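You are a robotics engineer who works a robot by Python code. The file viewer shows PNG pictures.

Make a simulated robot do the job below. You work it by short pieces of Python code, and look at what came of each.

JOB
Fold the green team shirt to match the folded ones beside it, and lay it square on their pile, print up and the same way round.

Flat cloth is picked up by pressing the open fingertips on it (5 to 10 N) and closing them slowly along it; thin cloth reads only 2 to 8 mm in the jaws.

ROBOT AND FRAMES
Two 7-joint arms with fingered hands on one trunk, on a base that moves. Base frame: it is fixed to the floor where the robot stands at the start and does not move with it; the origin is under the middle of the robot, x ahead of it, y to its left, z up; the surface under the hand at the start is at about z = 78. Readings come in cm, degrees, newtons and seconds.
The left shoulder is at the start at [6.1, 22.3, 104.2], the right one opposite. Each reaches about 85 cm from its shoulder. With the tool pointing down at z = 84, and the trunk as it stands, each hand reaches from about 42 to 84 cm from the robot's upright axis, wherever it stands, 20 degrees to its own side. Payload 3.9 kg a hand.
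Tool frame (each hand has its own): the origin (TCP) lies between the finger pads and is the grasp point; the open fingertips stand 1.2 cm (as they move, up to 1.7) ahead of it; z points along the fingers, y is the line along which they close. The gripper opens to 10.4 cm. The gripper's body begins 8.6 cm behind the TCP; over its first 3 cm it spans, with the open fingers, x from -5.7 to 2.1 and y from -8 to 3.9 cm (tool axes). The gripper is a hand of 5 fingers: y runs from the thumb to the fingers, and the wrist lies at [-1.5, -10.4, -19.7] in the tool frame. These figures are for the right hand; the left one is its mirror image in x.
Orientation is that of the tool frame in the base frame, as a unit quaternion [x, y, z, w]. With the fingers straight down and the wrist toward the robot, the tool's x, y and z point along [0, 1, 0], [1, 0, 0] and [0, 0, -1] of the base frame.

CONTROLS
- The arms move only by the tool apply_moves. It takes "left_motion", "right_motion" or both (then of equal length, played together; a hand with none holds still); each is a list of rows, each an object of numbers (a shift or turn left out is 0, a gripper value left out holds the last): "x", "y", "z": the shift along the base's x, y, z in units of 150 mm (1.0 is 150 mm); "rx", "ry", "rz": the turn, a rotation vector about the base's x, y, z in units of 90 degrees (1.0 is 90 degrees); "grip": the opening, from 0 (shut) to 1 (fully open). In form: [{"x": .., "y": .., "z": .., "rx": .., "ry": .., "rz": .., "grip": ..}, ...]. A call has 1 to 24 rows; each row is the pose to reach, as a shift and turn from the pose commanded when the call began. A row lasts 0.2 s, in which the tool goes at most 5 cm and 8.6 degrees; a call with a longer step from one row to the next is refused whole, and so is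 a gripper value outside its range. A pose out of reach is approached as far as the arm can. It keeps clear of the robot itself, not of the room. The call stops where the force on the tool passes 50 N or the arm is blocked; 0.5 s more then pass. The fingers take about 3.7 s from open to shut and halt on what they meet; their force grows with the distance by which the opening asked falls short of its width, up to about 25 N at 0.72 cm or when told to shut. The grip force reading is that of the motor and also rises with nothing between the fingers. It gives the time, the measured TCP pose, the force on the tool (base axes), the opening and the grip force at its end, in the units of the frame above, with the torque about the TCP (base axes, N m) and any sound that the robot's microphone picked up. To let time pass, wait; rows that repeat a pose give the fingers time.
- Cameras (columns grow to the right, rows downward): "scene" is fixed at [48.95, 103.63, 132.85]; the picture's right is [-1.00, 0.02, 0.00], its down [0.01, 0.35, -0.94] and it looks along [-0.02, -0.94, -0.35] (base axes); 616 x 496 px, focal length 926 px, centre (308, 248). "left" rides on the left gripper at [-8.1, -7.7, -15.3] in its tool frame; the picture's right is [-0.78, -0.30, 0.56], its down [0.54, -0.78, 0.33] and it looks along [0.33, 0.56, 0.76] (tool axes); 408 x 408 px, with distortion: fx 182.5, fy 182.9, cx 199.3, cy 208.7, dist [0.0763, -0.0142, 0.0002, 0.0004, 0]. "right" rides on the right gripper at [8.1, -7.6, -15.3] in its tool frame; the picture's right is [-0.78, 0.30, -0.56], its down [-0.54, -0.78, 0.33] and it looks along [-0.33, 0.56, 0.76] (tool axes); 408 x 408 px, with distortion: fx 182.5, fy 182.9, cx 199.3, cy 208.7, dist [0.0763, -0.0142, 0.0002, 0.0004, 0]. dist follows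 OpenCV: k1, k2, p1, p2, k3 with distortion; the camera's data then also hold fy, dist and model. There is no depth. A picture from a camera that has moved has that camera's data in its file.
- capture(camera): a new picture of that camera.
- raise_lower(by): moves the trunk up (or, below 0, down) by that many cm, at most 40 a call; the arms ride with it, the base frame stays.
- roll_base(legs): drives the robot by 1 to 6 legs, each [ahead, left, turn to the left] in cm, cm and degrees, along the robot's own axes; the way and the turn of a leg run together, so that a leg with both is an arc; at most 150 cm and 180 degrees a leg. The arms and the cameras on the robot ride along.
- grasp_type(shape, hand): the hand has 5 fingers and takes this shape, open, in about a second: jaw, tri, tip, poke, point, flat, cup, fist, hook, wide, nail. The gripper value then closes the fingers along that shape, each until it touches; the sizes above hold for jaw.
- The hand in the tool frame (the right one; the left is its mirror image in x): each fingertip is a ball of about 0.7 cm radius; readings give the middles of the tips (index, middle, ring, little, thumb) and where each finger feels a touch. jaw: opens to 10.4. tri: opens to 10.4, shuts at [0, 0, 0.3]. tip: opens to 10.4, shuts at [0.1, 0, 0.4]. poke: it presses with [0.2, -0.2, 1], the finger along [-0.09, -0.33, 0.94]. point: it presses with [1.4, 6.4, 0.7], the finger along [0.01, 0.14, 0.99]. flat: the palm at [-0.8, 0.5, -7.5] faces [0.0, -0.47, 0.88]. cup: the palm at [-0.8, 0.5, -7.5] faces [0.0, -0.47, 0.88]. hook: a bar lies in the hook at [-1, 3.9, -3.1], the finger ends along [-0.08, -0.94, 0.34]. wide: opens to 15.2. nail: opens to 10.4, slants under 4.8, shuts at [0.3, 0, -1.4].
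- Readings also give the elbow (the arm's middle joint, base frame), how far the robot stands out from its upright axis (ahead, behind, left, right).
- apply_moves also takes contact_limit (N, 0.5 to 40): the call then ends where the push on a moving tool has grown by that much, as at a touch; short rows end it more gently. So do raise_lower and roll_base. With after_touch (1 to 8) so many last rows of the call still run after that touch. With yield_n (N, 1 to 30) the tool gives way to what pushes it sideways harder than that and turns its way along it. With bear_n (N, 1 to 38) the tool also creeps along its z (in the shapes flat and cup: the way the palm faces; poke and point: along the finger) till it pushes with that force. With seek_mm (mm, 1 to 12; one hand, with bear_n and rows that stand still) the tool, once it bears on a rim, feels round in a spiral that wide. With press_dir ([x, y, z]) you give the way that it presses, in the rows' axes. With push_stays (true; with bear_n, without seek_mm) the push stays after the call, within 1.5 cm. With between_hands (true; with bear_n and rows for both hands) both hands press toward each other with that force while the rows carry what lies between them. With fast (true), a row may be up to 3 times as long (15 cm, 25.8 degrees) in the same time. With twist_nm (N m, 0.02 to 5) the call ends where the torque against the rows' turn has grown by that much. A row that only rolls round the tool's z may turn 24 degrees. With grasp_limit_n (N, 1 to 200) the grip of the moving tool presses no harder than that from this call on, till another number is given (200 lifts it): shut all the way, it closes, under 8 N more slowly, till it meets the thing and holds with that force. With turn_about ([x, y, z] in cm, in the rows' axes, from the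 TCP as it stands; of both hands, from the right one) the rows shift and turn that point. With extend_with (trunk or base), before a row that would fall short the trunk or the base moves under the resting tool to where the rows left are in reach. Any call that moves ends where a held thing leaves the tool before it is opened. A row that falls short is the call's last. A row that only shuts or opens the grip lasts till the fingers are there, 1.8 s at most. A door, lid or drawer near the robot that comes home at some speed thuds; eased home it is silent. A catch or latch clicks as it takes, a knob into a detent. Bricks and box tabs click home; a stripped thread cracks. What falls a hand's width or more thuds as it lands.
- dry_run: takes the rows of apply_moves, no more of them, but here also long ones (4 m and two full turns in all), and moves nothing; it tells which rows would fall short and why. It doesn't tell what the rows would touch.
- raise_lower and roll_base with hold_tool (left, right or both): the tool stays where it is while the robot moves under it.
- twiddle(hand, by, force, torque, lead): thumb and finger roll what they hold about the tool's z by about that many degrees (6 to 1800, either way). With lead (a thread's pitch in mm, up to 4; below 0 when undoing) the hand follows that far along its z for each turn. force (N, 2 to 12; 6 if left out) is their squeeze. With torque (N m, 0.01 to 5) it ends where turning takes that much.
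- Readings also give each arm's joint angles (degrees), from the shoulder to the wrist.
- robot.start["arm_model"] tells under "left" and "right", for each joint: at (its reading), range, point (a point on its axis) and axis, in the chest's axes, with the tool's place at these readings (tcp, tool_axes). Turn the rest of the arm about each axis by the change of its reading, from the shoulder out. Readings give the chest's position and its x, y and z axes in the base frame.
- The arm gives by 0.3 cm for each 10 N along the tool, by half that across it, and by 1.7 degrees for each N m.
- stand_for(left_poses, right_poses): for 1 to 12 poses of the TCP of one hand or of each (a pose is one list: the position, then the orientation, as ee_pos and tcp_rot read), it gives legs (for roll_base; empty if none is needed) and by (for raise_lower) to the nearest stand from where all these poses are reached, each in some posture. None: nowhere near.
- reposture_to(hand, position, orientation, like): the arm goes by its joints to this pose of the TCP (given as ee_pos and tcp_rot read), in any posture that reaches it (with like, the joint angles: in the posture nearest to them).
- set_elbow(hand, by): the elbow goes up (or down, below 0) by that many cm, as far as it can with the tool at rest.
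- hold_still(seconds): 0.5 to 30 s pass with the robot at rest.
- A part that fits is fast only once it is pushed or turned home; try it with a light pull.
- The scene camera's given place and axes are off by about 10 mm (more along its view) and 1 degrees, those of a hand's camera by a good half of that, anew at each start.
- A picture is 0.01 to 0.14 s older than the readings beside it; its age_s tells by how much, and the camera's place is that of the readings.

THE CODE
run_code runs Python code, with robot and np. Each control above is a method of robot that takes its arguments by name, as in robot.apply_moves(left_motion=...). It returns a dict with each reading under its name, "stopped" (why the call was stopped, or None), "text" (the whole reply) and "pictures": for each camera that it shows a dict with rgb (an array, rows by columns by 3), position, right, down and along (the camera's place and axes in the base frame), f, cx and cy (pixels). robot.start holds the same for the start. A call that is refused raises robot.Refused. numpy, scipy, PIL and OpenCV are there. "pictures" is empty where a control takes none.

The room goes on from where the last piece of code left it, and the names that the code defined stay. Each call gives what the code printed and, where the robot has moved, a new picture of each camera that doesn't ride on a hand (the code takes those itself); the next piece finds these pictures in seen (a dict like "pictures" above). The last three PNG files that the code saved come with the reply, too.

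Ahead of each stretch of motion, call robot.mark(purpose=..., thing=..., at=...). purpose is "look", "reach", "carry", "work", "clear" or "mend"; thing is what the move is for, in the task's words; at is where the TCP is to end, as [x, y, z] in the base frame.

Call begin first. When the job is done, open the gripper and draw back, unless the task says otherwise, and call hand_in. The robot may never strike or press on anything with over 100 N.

Request:
begin()

```text
The code runs in /workdir/runs/start0.
clock: 0.0
left_ee_pos: [43.01, 27.38, 107.23]
left_tcp_rot: [0.707, 0.707, -0.001, 0.001]
left_ft_force: [0.0, 0.0, 0.0]
left_ft_torque: [0.0, 0.0, 0.0]
left_finger_gap: 10.38
left_grasp_force: 0.0
left_shape: jaw
left_fingertips: [[-0.57, 5.81, 0.22], [1.04, 5.9, 0.38], [2.82, 5.98, -0.03], [4.33, 5.68, -1.84], [0.01, -5.91, 0.25]]
left_joint angles: [128.8, 66.0, -75.3, 119.2, 90.4, -97.7, 52.7]
left_elbow: [19.1, 51.5, 111.9]
right_ee_pos: [50.76, -11.86, 107.68]
right_tcp_rot: [0.707, 0.707, -0.001, -0.001]
right_ft_force: [0.0, 0.0, 0.0]
right_ft_torque: [0.0, 0.0, 0.0]
right_finger_gap: 10.38
right_grasp_force: 0.1
right_shape: jaw
right_fingertips: [[0.58, 5.82, 0.33], [-1.09, 5.87, 0.42], [-2.79, 5.94, -0.07], [-4.31, 5.76, -1.85], [0.07, -5.85, 0.28]]
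right_joint angles: [125.1, 36.1, -77.7, 103.4, -98.3, 97.2, -114.2]
right_elbow: [31.0, -40.0, 116.3]
trunk travel left (down, up): [-16.8, 22.4]
robot x, y, heading: [0.03, -0.25, 0.2]
stands out: [58.0, 43.0, 59.0, 47.0]
chest position: [2.32, 0.08, 104.89]
chest axes: [[0.9838, -0.0001, -0.1792], [0.0, 1.0, -0.0008], [0.1792, 0.0008, 0.9838]]
at 0 s; pictures: scene
```

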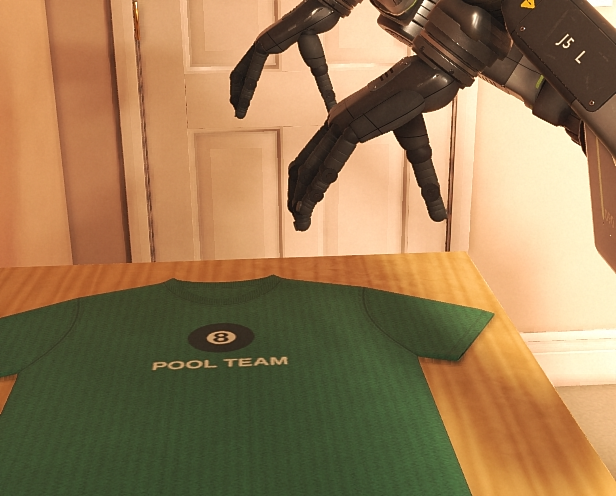

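```python
from PIL import Image
print(robot.start.keys())
for k,v in robot.start['pictures'].items():
    print(k,{a:b for a,b in v.items() if a!='rgb'})
P0={}
for c in ['left','right','scene']:
    r=robot.capture(camera=c)
    p=r['pictures'][c]; P0[c]=p
    print(c,{a:b for a,b in p.items() if a!='rgb'})
    im=Image.fromarray(p['rgb']); im.resize((im.width*2,im.height*2),Image.LANCZOS).save(f'{c}0.png')
print(robot.start['arm_model'])
```

```text
dict_keys(['stopped', 'text', 'clock', 'left_ee_pos', 'left_tcp_rot', 'left_ft_force', 'left_ft_torque', 'left_finger_gap', 'left_grasp_force', 'left_shape', 'left_fingertips', 'left_joint angles', 'left_elbow', 'right_ee_pos', 'right_tcp_rot', 'right_ft_force', 'right_ft_torque', 'right_finger_gap', 'right_grasp_force', 'right_shape', 'right_fingertips', 'right_joint angles', 'right_elbow', 'trunk travel left (down, up)', 'robot x, y, heading', 'stands out', 'chest position', 'chest axes', 'pictures', 'arm_model'])
scene {'position': array([ 48.95, 103.63, 132.85]), 'right': array([-0.9998,  0.0208,  0.    ]), 'down': array([ 0.0073,  0.3506, -0.9365]), 'along': array([-0.0195, -0.9363, -0.3506]), 'f': 925.5, 'cx': 308.0, 'cy': 248.0, 'age_s': 0.124}
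right {'position': array([ 43.18,  -3.72, 122.93]), 'right': array([ 0.2972, -0.7745,  0.5585]), 'down': array([-0.777 , -0.5361, -0.33  ]), 'along': array([ 0.555 , -0.3359, -0.7611]), 'f': 182.5, 'cx': 199.3, 'cy': 208.7, 'fy': 182.9, 'dist': array([ 0.0763, -0.0142,  0.0002,  0.0004,  0.    ]), 'model': 'radial', 'age_s': 0.137}
left {'position': array([ 35.32,  19.24, 122.58]), 'right': array([-0.2957, -0.7783, -0.554 ]), 'down': array([-0.7761,  0.5339, -0.3357]), 'along': array([ 0.557 ,  0.3306, -0.7618]), 'f': 182.5, 'cx': 199.3, 'cy': 208.7, 'fy': 182.9, 'dist': array([ 0.0763, -0.0142,  0.0002,  0.0004,  0.    ]), 'model': 'radial', 'age_s': 0.127}
left {'position': array([ 35.32,  19.24, 122.58]), 'right': array([-0.2957, -0.7783, -0.554 ]), 'down': array([-0.7761,  0.5339, -0.3357]), 'along': array([ 0.557 ,  0.3306, -0.7618]), 'f': 182.5, 'cx': 199.3, 'cy': 208.7, 'fy': 182.9, 'dist': array([ 0.0763, -0.0142,  0.0002,  0.0004,  0.    ]), 'model': 'radial', 'age_s': 0.127}
right {'position': array([ 43.18,  -3.72, 122.93]), 'right': array([ 0.2972, -0.7745,  0.5585]), 'down': array([-0.777 , -0.5361, -0.33  ]), 'along': array([ 0.555 , -0.3359, -0.7611]), 'f': 182.5, 'cx': 199.3, 'cy': 208.7, 'fy': 182.9, 'dist': array([ 0.0763, -0.0142,  0.0002,  0.0004,  0.    ]), 'model': 'radial', 'age_s': 0.137}
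scene {'position': array([ 48.95, 103.63, 132.85]), 'right': array([-0.9998,  0.0208,  0.    ]), 'down': array([ 0.0073,  0.3506, -0.9365]), 'along': array([-0.0195, -0.9363, -0.3506]), 'f': 925.5, 'cx': 308.0, 'cy': 248.0, 'age_s': 0.124}
{'left': {'at': [128.85, 66.03, -75.26, 119.16, 90.43, -97.69, 52.72], 'range': [[-66.0, 170.0], [-23.0, 147.0], [-147.0, 147.0], [2.0, 144.0], [-164.0, 164.0], [-115.0, 115.0], [-172.0, 172.0]], 'point': [[3.82, 15.27, 0.05], [3.82, 22.22, 0.06], [6.92, 31.2, 2.57], [15.22, 51.37, 9.95], [19.25, 44.95, 16.29], [25.56, 28.73, 27.24], [29.61, 28.72, 23.53]], 'axis': [[0.0001, -1.0, -0.0008], [-0.6286, -0.0007, 0.7778], [-0.3159, -0.9136, -0.2561], [0.7887, -0.1028, -0.6061], [-0.3067, 0.7887, -0.5328], [-0.5387, -0.6053, -0.586], [-0.7366, 0.0008, 0.6763]], 'slides': [False, False, False, False, False, False, False], 'tcp': [39.4, 27.21, 9.74], 'tool_axes': [[0.0008, 1.0, -0.0002], [0.9834, -0.0008, 0.1813], [0.1813, -0.0004, -0.9834]]}, 'right': {'at': [125.14, 36.11, -77.71, 103.44, -98.31, 97.15, -114.22], 'range': [[-66.0, 170.0], [-23.0, 147.0], [-147.0, 147.0], [2.0, 144.0], [-164.0, 164.0], [-115.0, 115.0], [-172.0, 172.0]], 'point': [[3.82, -15.43, 0.03], [3.82, -22.39, 0.02], [10.31, -28.18, 4.6], [26.14, -40.12, 16.29], [29.37, -32.15, 21.15], [33.16, -13.55, 29.06], [37.2, -13.55, 25.33]], 'axis': [[0.0001, -1.0, -0.0008], [0.5769, 0.0007, -0.8168], [0.66, -0.5896, 0.4656], [-0.6661, -0.1727, 0.7256], [0.1845, 0.9045, 0.3846], [-0.6188, 0.4109, -0.6695], [0.7347, 0.001, -0.6784]], 'slides': [False, False, False, False, False, False, False], 'tcp': [46.96, -12.03, 11.52], 'tool_axes': [[-0.0003, 1.0, 0.0011], [0.9839, 0.0001, 0.1785], [0.1785, 0.0012, -0.9839]]}}
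at 0 s; pictures: left0.png, right0.png, scene0.png
```

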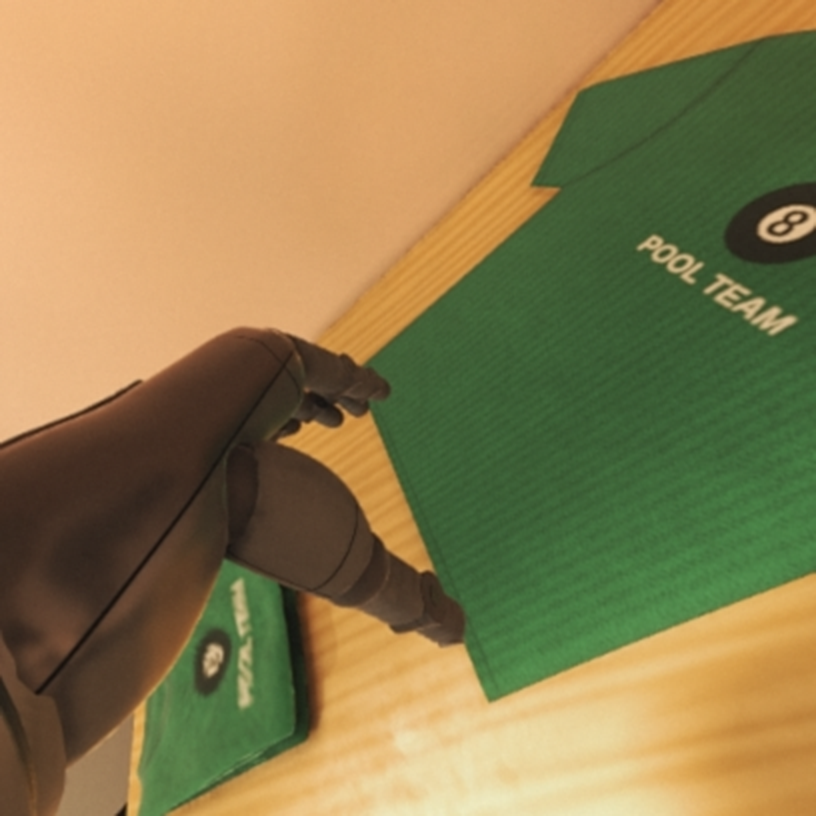

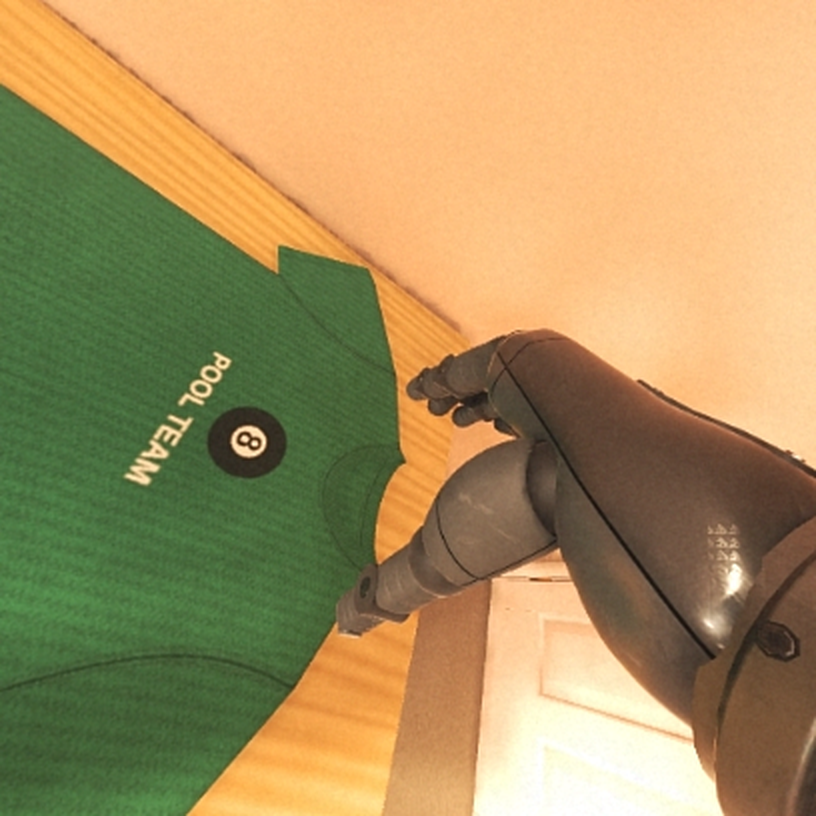

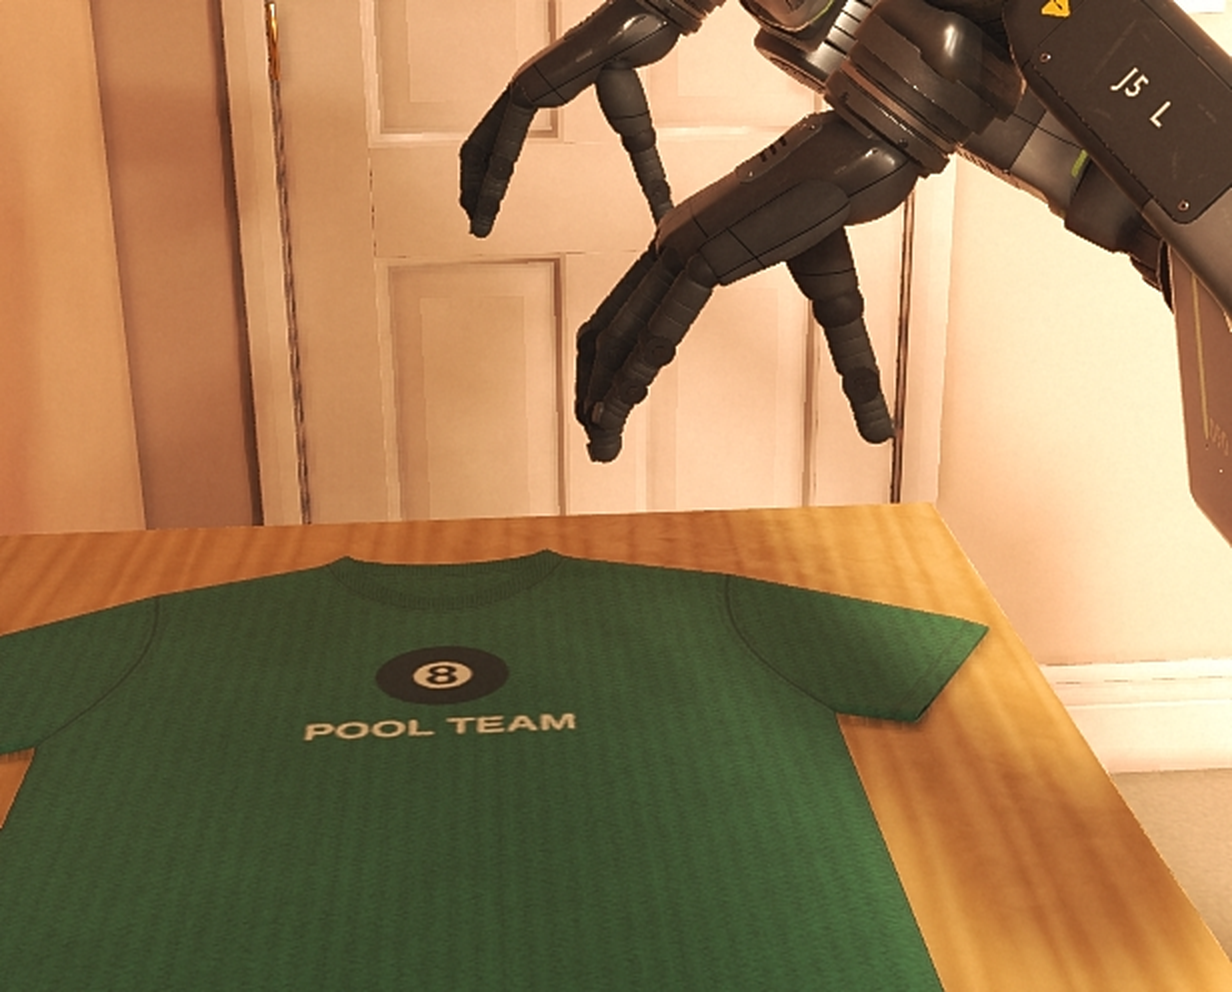

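```python
import cv2
def proj(p,X):
    X=np.asarray(X,float); d=X-p['position']
    x=d@p['right']; y=d@p['down']; z=d@p['along']
    zz=np.where(z>1e-3,z,1e-3)
    a=x/zz;b=y/zz
    if 'dist' in p:
        k1,k2,p1,p2,k3=p['dist']; r2=a*a+b*b
        bad=r2>4.0
        s=1+k1*r2+k2*r2**2+k3*r2**3
        a,b=a*s+2*p1*a*b+p2*(r2+2*a*a), b*s+p1*(r2+2*b*b)+2*p2*a*b
        a=np.where(bad,1e3,a)
    u=p['f']*a+p['cx']; v=p.get('fy',p['f'])*b+p['cy']
    u=np.where(z>1e-3,u,-1e4)
    return np.stack([u,v],-1)
def ray(p,uv):
    uv=np.asarray(uv,float).reshape(-1,1,2)
    K=np.array([[p['f'],0,p['cx']],[0,p.get('fy',p['f']),p['cy']],[0,0,1]])
    n=cv2.undistortPointsIter(uv,K,np.array(p.get('dist',np.zeros(5)),float),None,None,(3,100,1e-9)).reshape(-1,2)
    d=n[:,:1]*p['right']+n[:,1:]*p['down']+p['along']
    return d
def back(p,uv,z=78):
    d=ray(p,uv); t=(z-p['position'][2])/d[:,2]
    return p['position']+d*t[:,None]
def ortho(p,z=78,xr=(15,115),yr=(-50,100),s=7,grid=True):
    # picture: up = +x, left = +y
    xs=np.arange(xr[1],xr[0],-1/s); ys=np.arange(yr[1],yr[0],-1/s)
    Y,X=np.meshgrid(ys,xs)
    uv=proj(p,np.stack([X,Y,np.full_like(X,z)],-1)).astype(np.float32)
    im=cv2.remap(p['rgb'],uv[...,0],uv[...,1],cv2.INTER_CUBIC)
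    if grid:
        im=im.copy(); ov=im.copy()
        for x in range(int(np.ceil(xr[0]/10))*10,int(xr[1])+1,10):
            r=int(round((xr[1]-x)*s)); cv2.line(ov,(0,r),(im.shape[1],r),(255,255,255),1)
            cv2.putText(im,str(x),(2,r-2),0,0.45,(0,255,255),1);cv2.putText(ov,str(x),(2,r-2),0,0.45,(0,255,255),1)
        for y in range(int(np.ceil(yr[0]/10))*10,int(yr[1])+1,10):
            c=int(round((yr[1]-y)*s)); cv2.line(ov,(c,0),(c,im.shape[0]),(255,255,255),1)
            cv2.putText(im,str(y),(c+2,12),0,0.45,(0,255,255),1);cv2.putText(ov,str(y),(c+2,12),0,0.45,(0,255,255),1)
        im=cv2.addWeighted(im,0.65,ov,0.35,0)
    return im
def save(n,im): Image.fromarray(im).save(n)
for c in P0: save(f'o_{c}.png',ortho(P0[c]))
```

```text
at 0 s; pictures: o_left.png, o_right.png, o_scene.png
```

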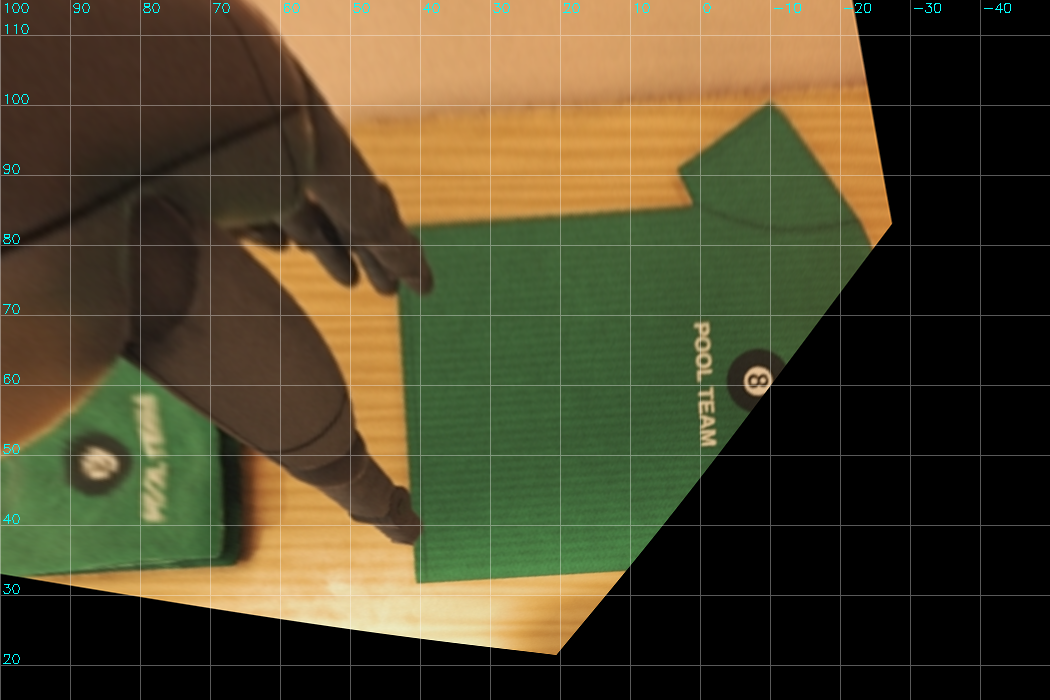

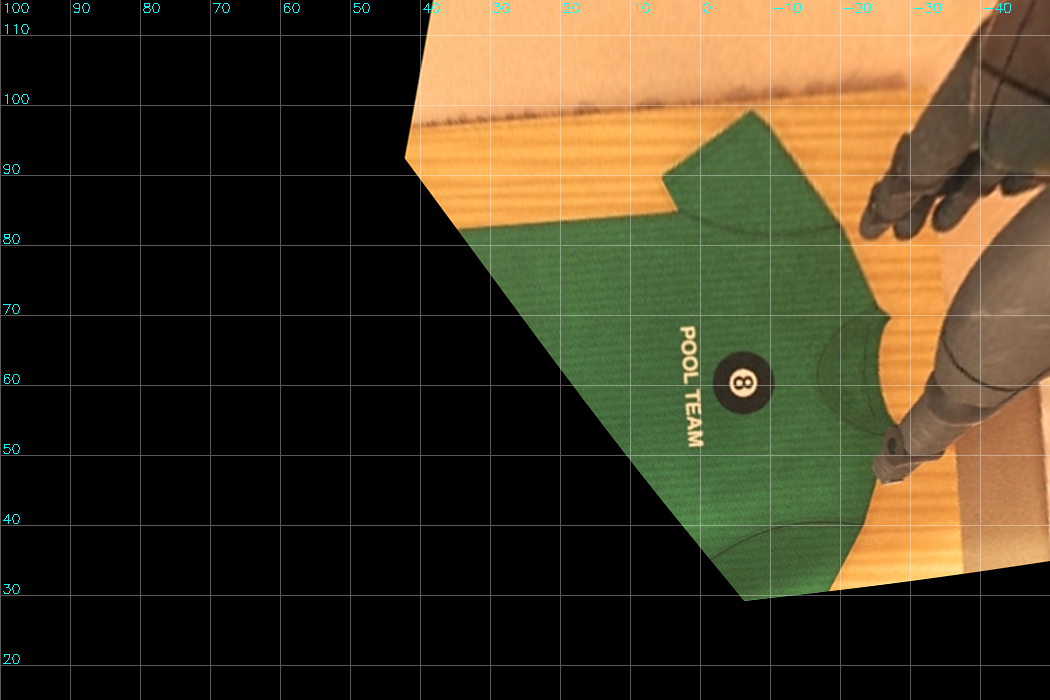

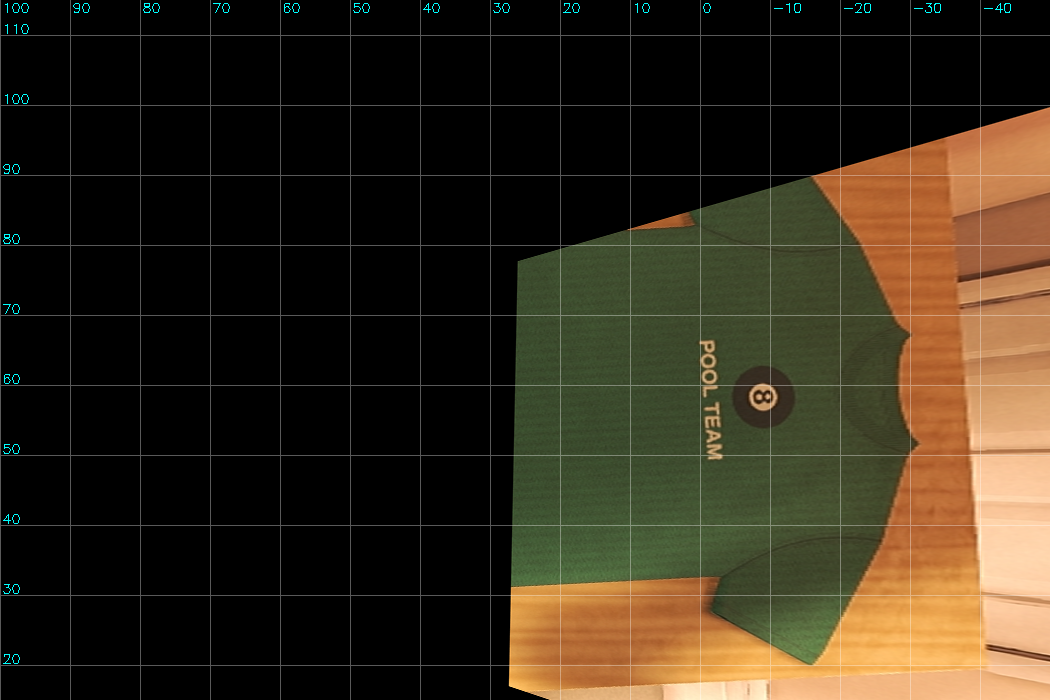

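```python
ims=[robot.capture(camera='left')['pictures']['left']['rgb'].astype(float) for i in range(4)]
pl=dict(P0['left']); pl['rgb']=np.mean(ims+[P0['left']['rgb']],0).astype(np.uint8)
save('a.png',cv2.resize(pl['rgb'][270:408,50:190],None,fx=7,fy=7,interpolation=cv2.INTER_CUBIC))
save('b.png',ortho(pl,z=81,xr=(20,80),yr=(50,115),s=14))
import inspect
print([m for m in dir(robot) if not m.startswith('_')])
print(robot.start['text'])
```

```text
['Refused', 'start']
clock: 0.0
left_ee_pos: [43.01, 27.38, 107.23]
left_tcp_rot: [0.707, 0.707, -0.001, 0.001]
left_ft_force: [0.0, 0.0, 0.0]
left_ft_torque: [0.0, 0.0, 0.0]
left_finger_gap: 10.38
left_grasp_force: 0.0
left_shape: jaw
left_fingertips: [[-0.57, 5.81, 0.22], [1.04, 5.9, 0.38], [2.82, 5.98, -0.03], [4.33, 5.68, -1.84], [0.01, -5.91, 0.25]]
left_joint angles: [128.8, 66.0, -75.3, 119.2, 90.4, -97.7, 52.7]
left_elbow: [19.1, 51.5, 111.9]
right_ee_pos: [50.76, -11.86, 107.68]
right_tcp_rot: [0.707, 0.707, -0.001, -0.001]
right_ft_force: [0.0, 0.0, 0.0]
right_ft_torque: [0.0, 0.0, 0.0]
right_finger_gap: 10.38
right_grasp_force: 0.1
right_shape: jaw
right_fingertips: [[0.58, 5.82, 0.33], [-1.09, 5.87, 0.42], [-2.79, 5.94, -0.07], [-4.31, 5.76, -1.85], [0.07, -5.85, 0.28]]
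right_joint angles: [125.1, 36.1, -77.7, 103.4, -98.3, 97.2, -114.2]
right_elbow: [31.0, -40.0, 116.3]
trunk travel left (down, up): [-16.8, 22.4]
robot x, y, heading: [0.03, -0.25, 0.2]
stands out: [58.0, 43.0, 59.0, 47.0]
chest position: [2.32, 0.08, 104.89]
chest axes: [[0.9838, -0.0001, -0.1792], [0.0, 1.0, -0.0008], [0.1792, 0.0008, 0.9838]]
at 0 s; pictures: a.png, b.png
```

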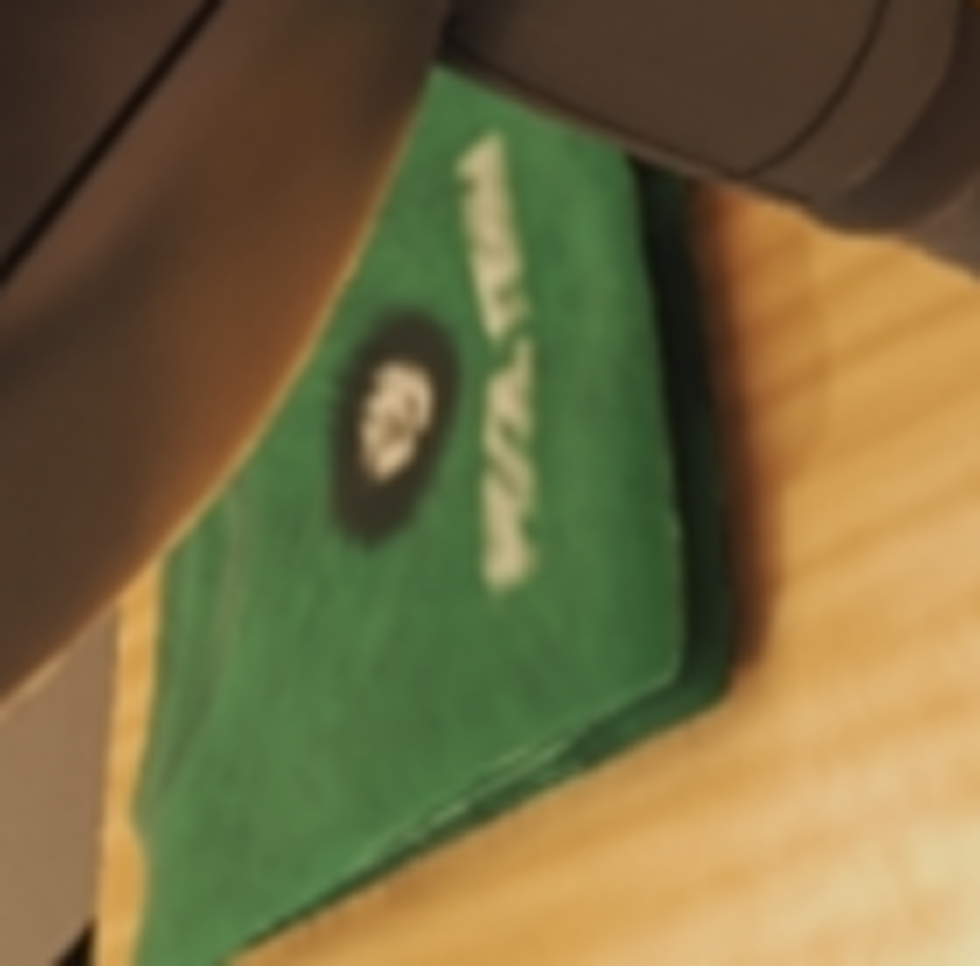

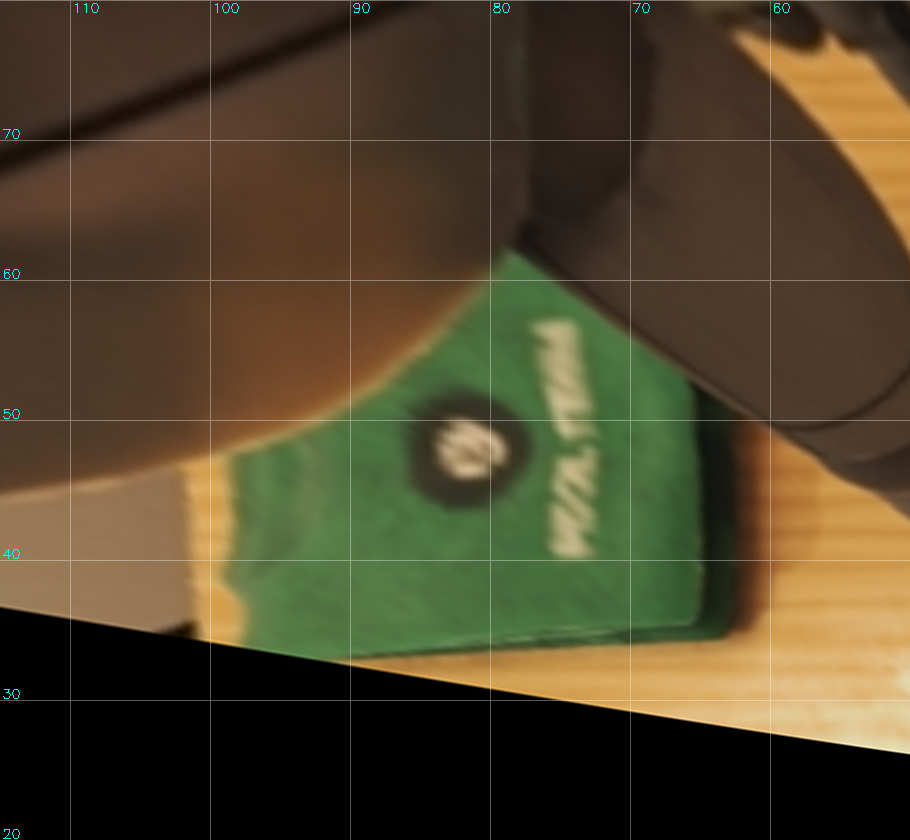

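```python
from scipy.spatial.transform import Rotation as Rot
from scipy.optimize import least_squares
def o2px(p,cr,z=78,xr=(15,115),yr=(-50,100),s=7):
    return proj(p,[xr[1]-cr[1]/s, yr[1]-cr[0]/s, z])
obs=[]  # (cam, picture, name or 3D point, uv, sigma)
F={'left':dict(fso=(772,101),fsi=(678,169),fap=(694,206),ball=(758,381),hn=(417,583),tP=(702,323),tM=(709,446)),
 'right':dict(fso=(752,110),fsi=(662,177),fap=(678,211),ball=(743,383),fc=(891,317),fsh=(841,224),nsh=(864,523),tP=(688,326),tM=(696,447)),
 'scene':dict(ball=(763,397),fc=(911,335),nc=(919,443),nsh=(882,541),fsh=(860,243),nso=(812,665),nsi=(711,610),nap=(719,577),fap=(695,224),tP=(707,340),tM=(715,460))}
for c in F:
    for n,cr in F[c].items(): obs.append((c,P0[c],n,o2px(P0[c],cr),0.8 if c!='scene' else 1.5))
def tips(r,h):
    R=Rot.from_quat(r[h+'_tcp_rot']); return np.array(r[h+'_ee_pos'])+R.apply(r[h+'_fingertips'])
S=robot.start
im=cv2.resize(P0['scene']['rgb'][60:250,200:470],None,fx=4,fy=4,interpolation=cv2.INTER_CUBIC)
for h in ['left','right']:
    for u in proj(P0['scene'],tips(S,h)):
        cv2.circle(im,(int((u[0]-200+.5)*4),int((u[1]-60+.5)*4)),4,(0,255,255),-1); print(h,u.round(1))
save('a.png',im)
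out=[]
for h in ['left','right']:
    im=cv2.resize(P0[h]['rgb'][150:350,120:280],None,fx=4,fy=4,interpolation=cv2.INTER_CUBIC)
    for u in proj(P0[h],tips(S,h)):
        cv2.circle(im,(int((u[0]-120+.5)*4),int((u[1]-150+.5)*4)),3,(0,255,255),-1); print(h,u.round(1))
    out.append(im)
save('b.png',np.hstack(out))
```

```text
left [291.2 216.7]
left [290.3 224.5]
left [289.3 226.9]
left [292.9 212.1]
left [425.7 218.3]
right [228.3 118.1]
right [228.8 115.9]
right [228.9 109.3]
right [230.5  93.3]
right [321.  116.1]
left [188.8 198.6]
left [179.5 205.7]
left [166.7 211.8]
left [147.5 215.6]
left [220.6 307.2]
right [208.7 198.6]
right [218.7 206.1]
right [231.5 211.7]
right [250.8 214.9]
right [176.4 306.5]
at 0 s; pictures: a.png, b.png
```

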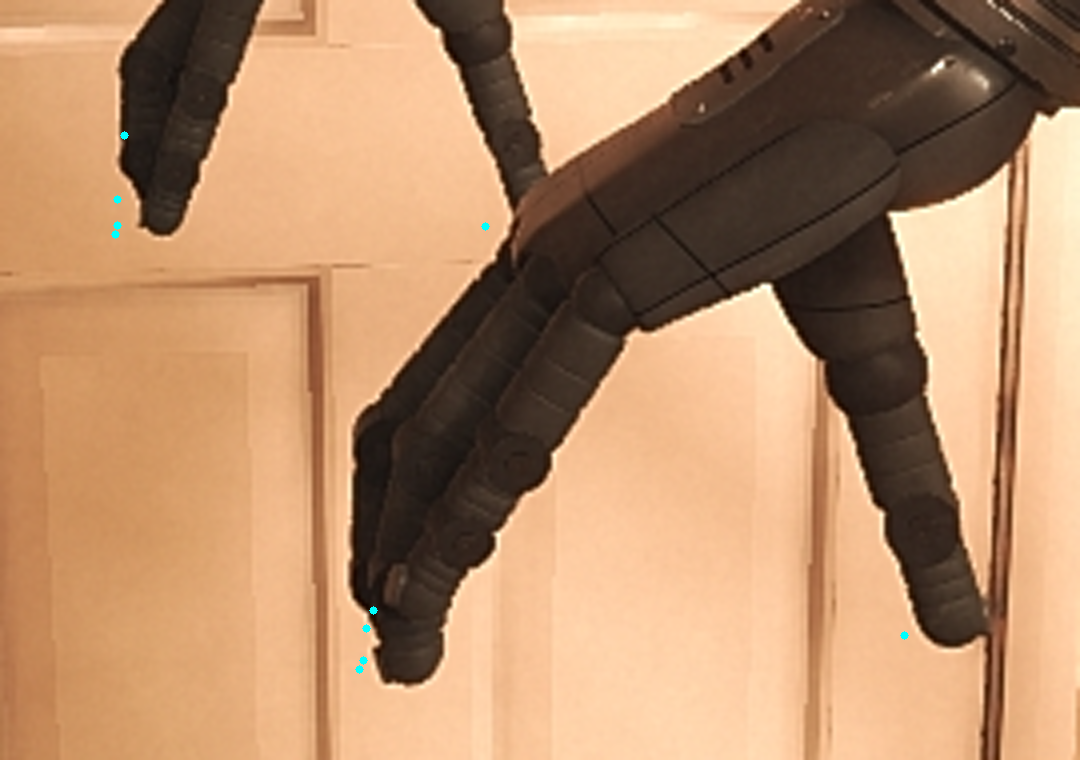

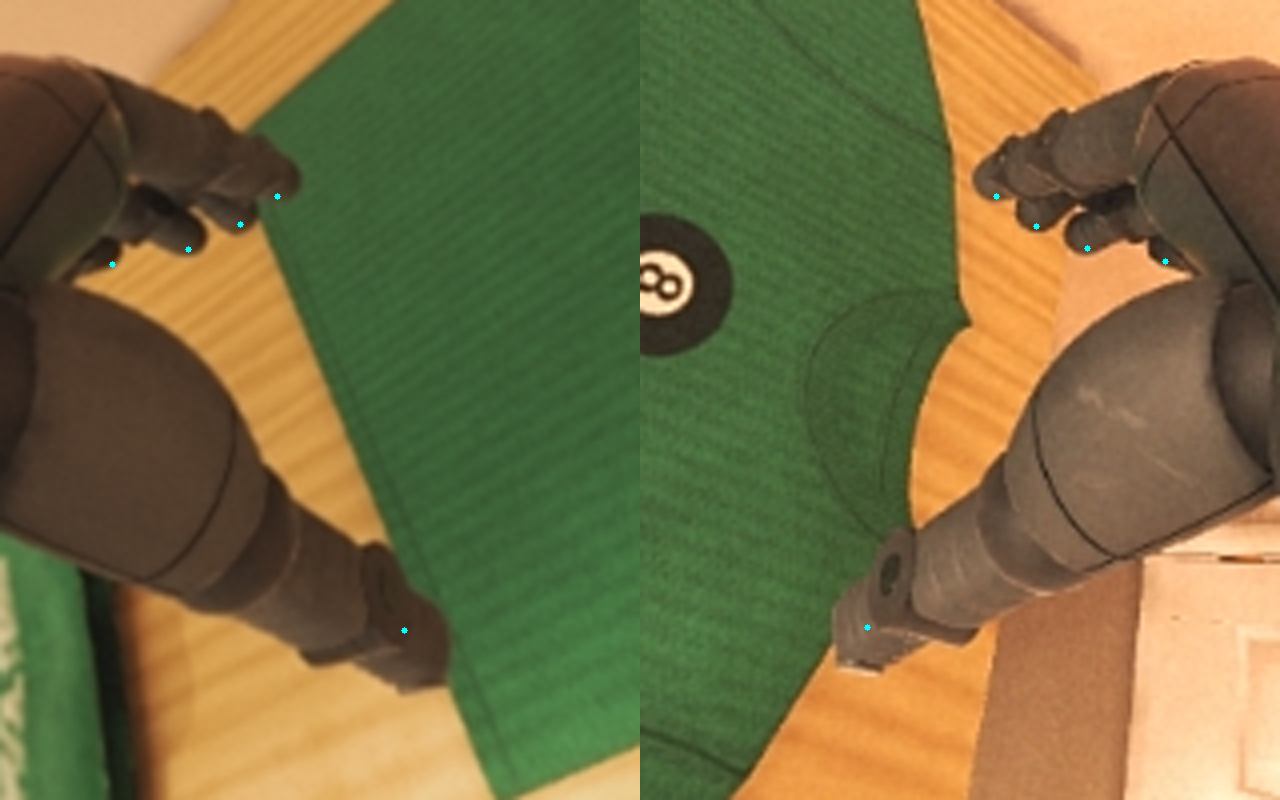

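```python
TL,TR=tips(S,'left'),tips(S,'right')
def c4(x,y,ox,oy): return np.array([x/4-.5+ox,y/4-.5+oy])
obs+= [('scene',P0['scene'],TL[4],c4(951,614,200,60),1.5),('scene',P0['scene'],TL[2],c4(410,651,200,60),1.5),('scene',P0['scene'],TR[0],c4(163,214,200,60),1.5)]
for i,xy in zip([0,1,2,4],[(277,180),(241,213),(186,237),(412,635)]): obs.append(('left',P0['left'],TL[i],c4(*xy,120,150),4))
for i,xy in zip([0,1,2,4],[(997,178),(1036,213),(1087,235),(866,632)]): obs.append(('right',P0['right'],TR[i],c4(xy[0]-640,xy[1],120,150),4))
CAL={c:np.zeros(6) for c in ['left','right','scene']}
def corr(p,e):
    q=dict(p); M=np.stack([p['right'],p['down'],p['along']],1)
    q['position']=p['position']+M@e[:3]
    M2=M@Rot.from_rotvec(np.radians(e[3:])).as_matrix()
    q['right'],q['down'],q['along']=M2.T
    return q
ZT=78.0; ZPRI=(78.2,0.7); FREE={}
def bundle():
    global ZT,PTS
    names=sorted({o[2] for o in obs if isinstance(o[2],str)})
    x0=[0]*18+[ZT]
    for n in names:
        o=[o for o in obs if isinstance(o[2],str) and o[2]==n][0]
        x0+=list(back(o[1],o[3],78)[0])
    cams=['left','right','scene']
    def f(x):
        r=[]
        for i,c in enumerate(cams):
            s=np.array([.35,.35,.45,.4,.4,.4]) if c!='scene' else np.array([.7,.7,1.2,.7,.7,.7])
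            r+=list(x[6*i:6*i+6]/s)
        r.append((x[18]-ZPRI[0])/ZPRI[1])
        for j,n in enumerate(names):
            r.append((x[21+3*j]-x[18])/(0.05 if not n.startswith('p_') else 10))
        for c,p,n,uv,s in obs:
            i=cams.index(c); X=x[19+3*names.index(n):22+3*names.index(n)] if isinstance(n,str) else n
            r+=list((proj(corr(p,x[6*i:6*i+6]),X)-uv)/s)
        return np.array(r)
    s=least_squares(f,np.array(x0,float),loss='soft_l1',f_scale=2)
    for i,c in enumerate(cams): CAL[c]=s.x[6*i:6*i+6]; print(c,CAL[c].round(2))
    ZT=s.x[18]; print('z',ZT,'cost',s.cost,len(s.fun))
    PTS={n:s.x[19+3*j:22+3*j] for j,n in enumerate(names)}
    for n in names: print(n,PTS[n].round(1))
bundle()
def C(c,p): return corr(p,CAL[c])
R0=Rot.from_quat([0.70710678,0.70710678,0,0])
def ori(yaw=0,pitch=0,roll=0):
    # yaw about z; pitch>0 tips fingers forward (away from robot); roll about the forward axis
    return Rot.from_euler('z',yaw,degrees=True)*Rot.from_euler('y',-pitch,degrees=True)*Rot.from_euler('x',roll,degrees=True)*R0
def row(cur_p,cur_R,p,R,g=None):
    d=(np.array(p)-cur_p)/15; rv=np.degrees((R*cur_R.inv()).as_rotvec())/90
    o=dict(x=d[0],y=d[1],z=d[2],rx=rv[0],ry=rv[1],rz=rv[2]); o={k:float(v) for k,v in o.items()}
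    if g is not None: o['grip']=float(g)
    return o
last=S
def pose(h,r=None):
    r=r or last
    return np.array(r[h+'_ee_pos']),Rot.from_quat(r[h+'_tcp_rot'])
def dry(L=None,Rr=None):
    kw={}
    if L: kw['left_motion']=[row(*pose('left'),p,R) for p,R in L]
    if Rr: kw['right_motion']=[row(*pose('right'),p,R) for p,R in Rr]
    r=robot.dry_run(**kw); print(r['text']); return r
path=[(46,79.5,0),(46,100,10),(42,120,40),(38,134,60),(50,120,45),(65,100,25),(85,82,20)]
dry([((x,32,z),ori(0,pt)) for x,z,pt in path],[((x,-32,z),ori(0,pt)) for x,z,pt in path]);
```

```text
left [-0.01  0.19  0.72 -0.54 -0.3   0.14]
right [ 0.04  0.2   0.19 -0.36  0.14  0.25]
scene [ 0.16  0.07  0.05 -0.25 -0.87  0.24]
z 78.51896360996254 cost 7.077763240993519 109
ball [59.9 -6.5 78.5]
fap [84.2  2.5 78.5]
fc [ 68.9 -27.3  78.5]
fsh [ 81.8 -20.4  78.5]
fsi [88.9  4.7 78.5]
fso [98.2 -8.1 78.5]
hn [31.7 40.7 78.5]
nap [34.6 -0.4 78.5]
nc [ 53.7 -28.3  78.5]
nsh [ 40.  -23.3  78.5]
nsi [30.   0.7 78.5]
nso [ 22.5 -13.2  78.5]
tM [50.9  0.1 78.5]
tP [67.9  1.2 78.5]
left hand would fall short: row 7 (row 7: the arm is stretched; short by 0.6 cm and 0.0 degrees; the last pose is in reach with the trunk moved by -10.0 cm; with extend_with the robot looks for a place from which the rows are in reach)
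right hand would fall short: row 7 (row 7: joint 7 at its end (1 is at the shoulder); short by 1.5 cm and 0.0 degrees; the last pose is in reach with the trunk moved by -10.0 cm; with extend_with the robot looks for a place from which the rows are in reach)
left fingertips at the last pose, as now bent (base frame): [[90.4, 31.3, 83.8], [90.6, 33.0, 83.8], [90.5, 34.7, 84.2], [89.6, 36.2, 85.9], [79.4, 31.9, 79.9]]
right fingertips at the last pose, as now bent (base frame): [[90.4, -31.5, 83.8], [90.6, -33.2, 83.7], [90.4, -34.9, 84.1], [89.6, -36.4, 85.8], [79.4, -32.1, 79.9]]
at 0 s; pictures: scene
```

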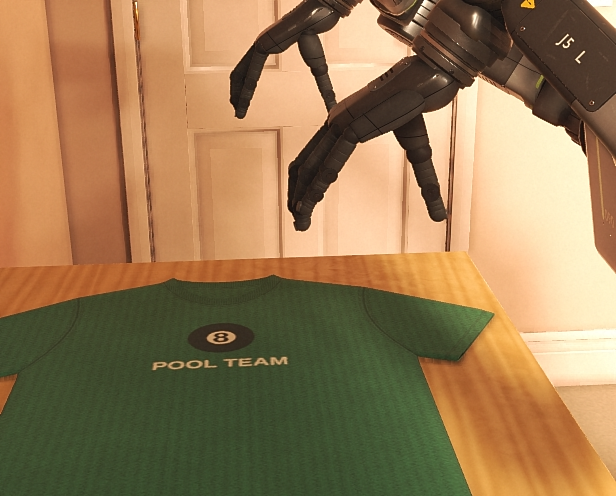

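```python
def PP(p,R): return [float(v) for v in p]+[float(v) for v in R.as_quat()]
def sf(L=None,Rr=None):
    kw={}
    if L: kw['left_poses']=[PP(p,R) for p,R in L]
    if Rr: kw['right_poses']=[PP(p,R) for p,R in Rr]
    r=robot.stand_for(**kw); return {k:v for k,v in r.items() if k in('legs','by')} if r else r
for x in [74,78,82,86,90,94]:
    print(x,sf([((x,31,80.5),ori(0,0))],[((x,-31,80.5),ori(0,0))]))
for x in [42,38,34,30,26]:
    print(x,sf([((x,31,79.5),ori(0,0))],[((x,-20,79.5),ori(0,0))]))
for x,pt in [(34,60),(30,45),(26,45),(26,20),(22,30),(22,0)]:
    print(x,pt,sf([((x,31,134),ori(0,pt))],[((x,-31,134),ori(0,pt))]))
AM=S['arm_model']
def fk(h,q):
    m=AM[h]; R=np.eye(3); t=np.zeros(3); pts=[]
    for i in range(7):
        a=np.array(m['axis'][i]); a=a/np.linalg.norm(a); p=np.array(m['point'][i])
        pts.append(R@p+t)
        Ri=Rot.from_rotvec(a*np.radians(q[i]-m['at'][i])).as_matrix()
        t=R@(p-Ri@p)+t; R=R@Ri
    return R@np.array(m['tcp'])+t, R@np.array(m['tool_axes']).T, pts
def chest(r): return np.array(r['chest position']),np.array(r['chest axes']).T
cp,cR=chest(S)
p,R,pts=fk('left',S['left_joint angles']); print(cp+cR@p,(cR@R).round(2),[(cp+cR@x).round(1) for x in pts])
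```

```text
74 {'legs': [[7.5, 0.0, 0.0]], 'by': 0.0}
78 {'legs': [[22.5, 0.0, 0.0]], 'by': 20.0}
82 {'legs': [[22.5, 0.0, 0.0]], 'by': 20.0}
86 {'legs': [[22.5, 0.0, 0.0]], 'by': 20.0}
90 {'legs': None, 'by': None}
94 {'legs': None, 'by': None}
42 {'legs': [], 'by': 0.0}
38 {'legs': [], 'by': 10.0}
34 {'legs': [], 'by': 10.0}
30 {'legs': [], 'by': 20.0}
26 {'legs': [], 'by': 20.0}
34 60 {'legs': [], 'by': 0.0}
30 45 {'legs': [], 'by': 0.0}
26 45 {'legs': [], 'by': 0.0}
26 20 {'legs': [], 'by': 0.0}
22 30 {'legs': [], 'by': 0.0}
22 0 {'legs': [], 'by': 10.0}
[ 42.82747431  27.28124674 107.32983696] [[ 0.  1.  0.]
 [ 1. -0.  0.]
 [ 0.  0. -1.]] [array([  6.1,  15.3, 104.2]), array([  6.1,  22.3, 104.2]), array([  9.6,  31.3, 106.2]), array([ 19.1,  51.4, 111.9]), array([ 24.2,  45. , 117.4]), array([ 32.4,  28.8, 127. ]), array([ 35.7,  28.8, 122.7])]
at 0 s; pictures: scene
```

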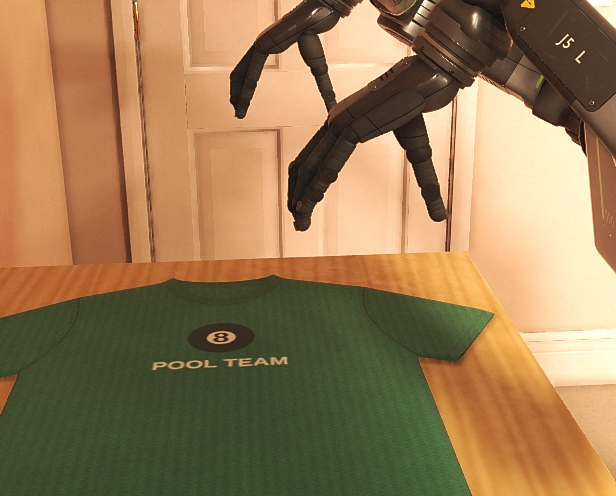

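```python
def dry(L=None,Rr=None):
    kw={}
    if L: kw['left_motion']=[row(*pose('left'),p,R) for p,R in L]
    if Rr: kw['right_motion']=[row(*pose('right'),p,R) for p,R in Rr]
    r=robot.dry_run(**kw); print('\n'.join(l for l in r['text'].split('\n') if 'fingertips at' not in l)); return r
for pe in [0,10]:
    path=[(46,79.5,0),(45,100,10),(38,120,20),(26,134,30),(34,120,25),(50,105,15),(65,90,pe),(70,84,pe),(72,81,pe),(74,80.5,pe),(76,80.5,pe),(78,80.5,pe),(80,80.5,pe),(82,80.5,pe)]
    print('pitch',pe)
    dry([((x-2,31,z),ori(3.8,pt)) for x,z,pt in path],[((x+2,-31,z),ori(3.8,pt)) for x,z,pt in path]);
```

```text
pitch 0
left hand would fall short: row 4, 5, 14 (row 4: joint 1, 6 at its end (1 is at the shoulder); short by 5.3 cm and 2.0 degrees; the last pose is in reach with the trunk moved by -15.0 cm; with extend_with the robot looks for a place from which the rows are in reach)
right hand would fall short: row 11, 12, 13, 14 (row 11: joint 7 at its end (1 is at the shoulder); short by 1.6 cm and 0.0 degrees; the last pose is in reach with the trunk moved by -15.0 cm; with extend_with the robot looks for a place from which the rows are in reach)
pitch 10
left hand would fall short: row 4, 5 (row 4: joint 1, 6 at its end (1 is at the shoulder); short by 5.3 cm and 2.0 degrees; another posture of the arm reaches the last pose; with extend_with the robot looks for a place from which the rows are in reach)
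right hand would fall short: row 12, 13, 14 (row 12: joint 7 at its end (1 is at the shoulder); short by 0.3 cm and 0.0 degrees; the last pose is in reach with the trunk moved by -15.0 cm; with extend_with the robot looks for a place from which the rows are in reach)
at 0 s; pictures: scene
```

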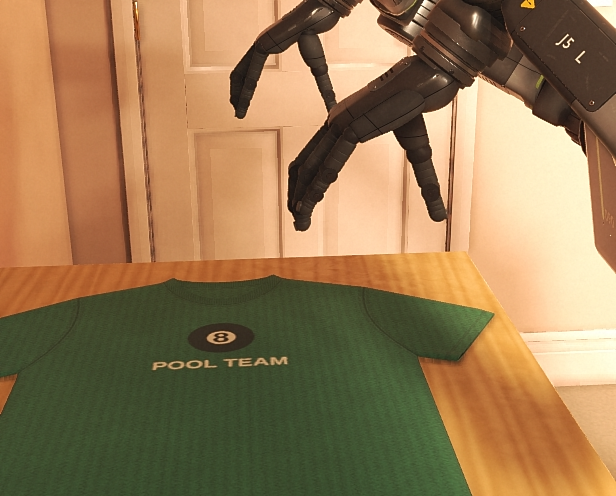

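```python
pL=P0['left']; tp,tR=pose('left',S)
CAMT={}
for h in ['left','right']:
    tp,tR=pose(h,S); p=P0[h]
    CAMT[h]={k:tR.inv().apply(p[k]-(tp if k=='position' else 0)) for k in['position','right','down','along']}
def campose(h,p,R):
    q=dict(P0[h])
    for k in['right','down','along']: q[k]=R.apply(CAMT[h][k])
    q['position']=np.array(p)+R.apply(CAMT[h]['position']); return q
pile=np.array([[35,65,80.5],[63,67,80.5],[61,101,80.5],[33,99,80.5]])
tiles=[]
for p,R in [((40,38,105),ori(4,0)),((42,38,90),ori(4,0)),((42,40,100),ori(4,20)),((42,42,102),ori(30,0)),((42,44,102),ori(50,0)),((42,44,102),ori(65,0)),((42,44,102),ori(40,0,25)),((42,44,102),ori(20,0,40)),((42,44,102),ori(4,0,50))]:
    im=P0['left']['rgb'].copy(); u=proj(campose('left',p,R),pile)
    cv2.polylines(im,[u.astype(np.int32)],True,(0,255,255),2); tiles.append(im)
save('a.png',np.vstack([np.hstack(tiles[i:i+3]) for i in(0,3,6)]))
save('b.png',ortho(C('left',pl),z=81,xr=(20,80),yr=(50,115),s=14))
```

```text
at 0 s; pictures: a.png, b.png
```

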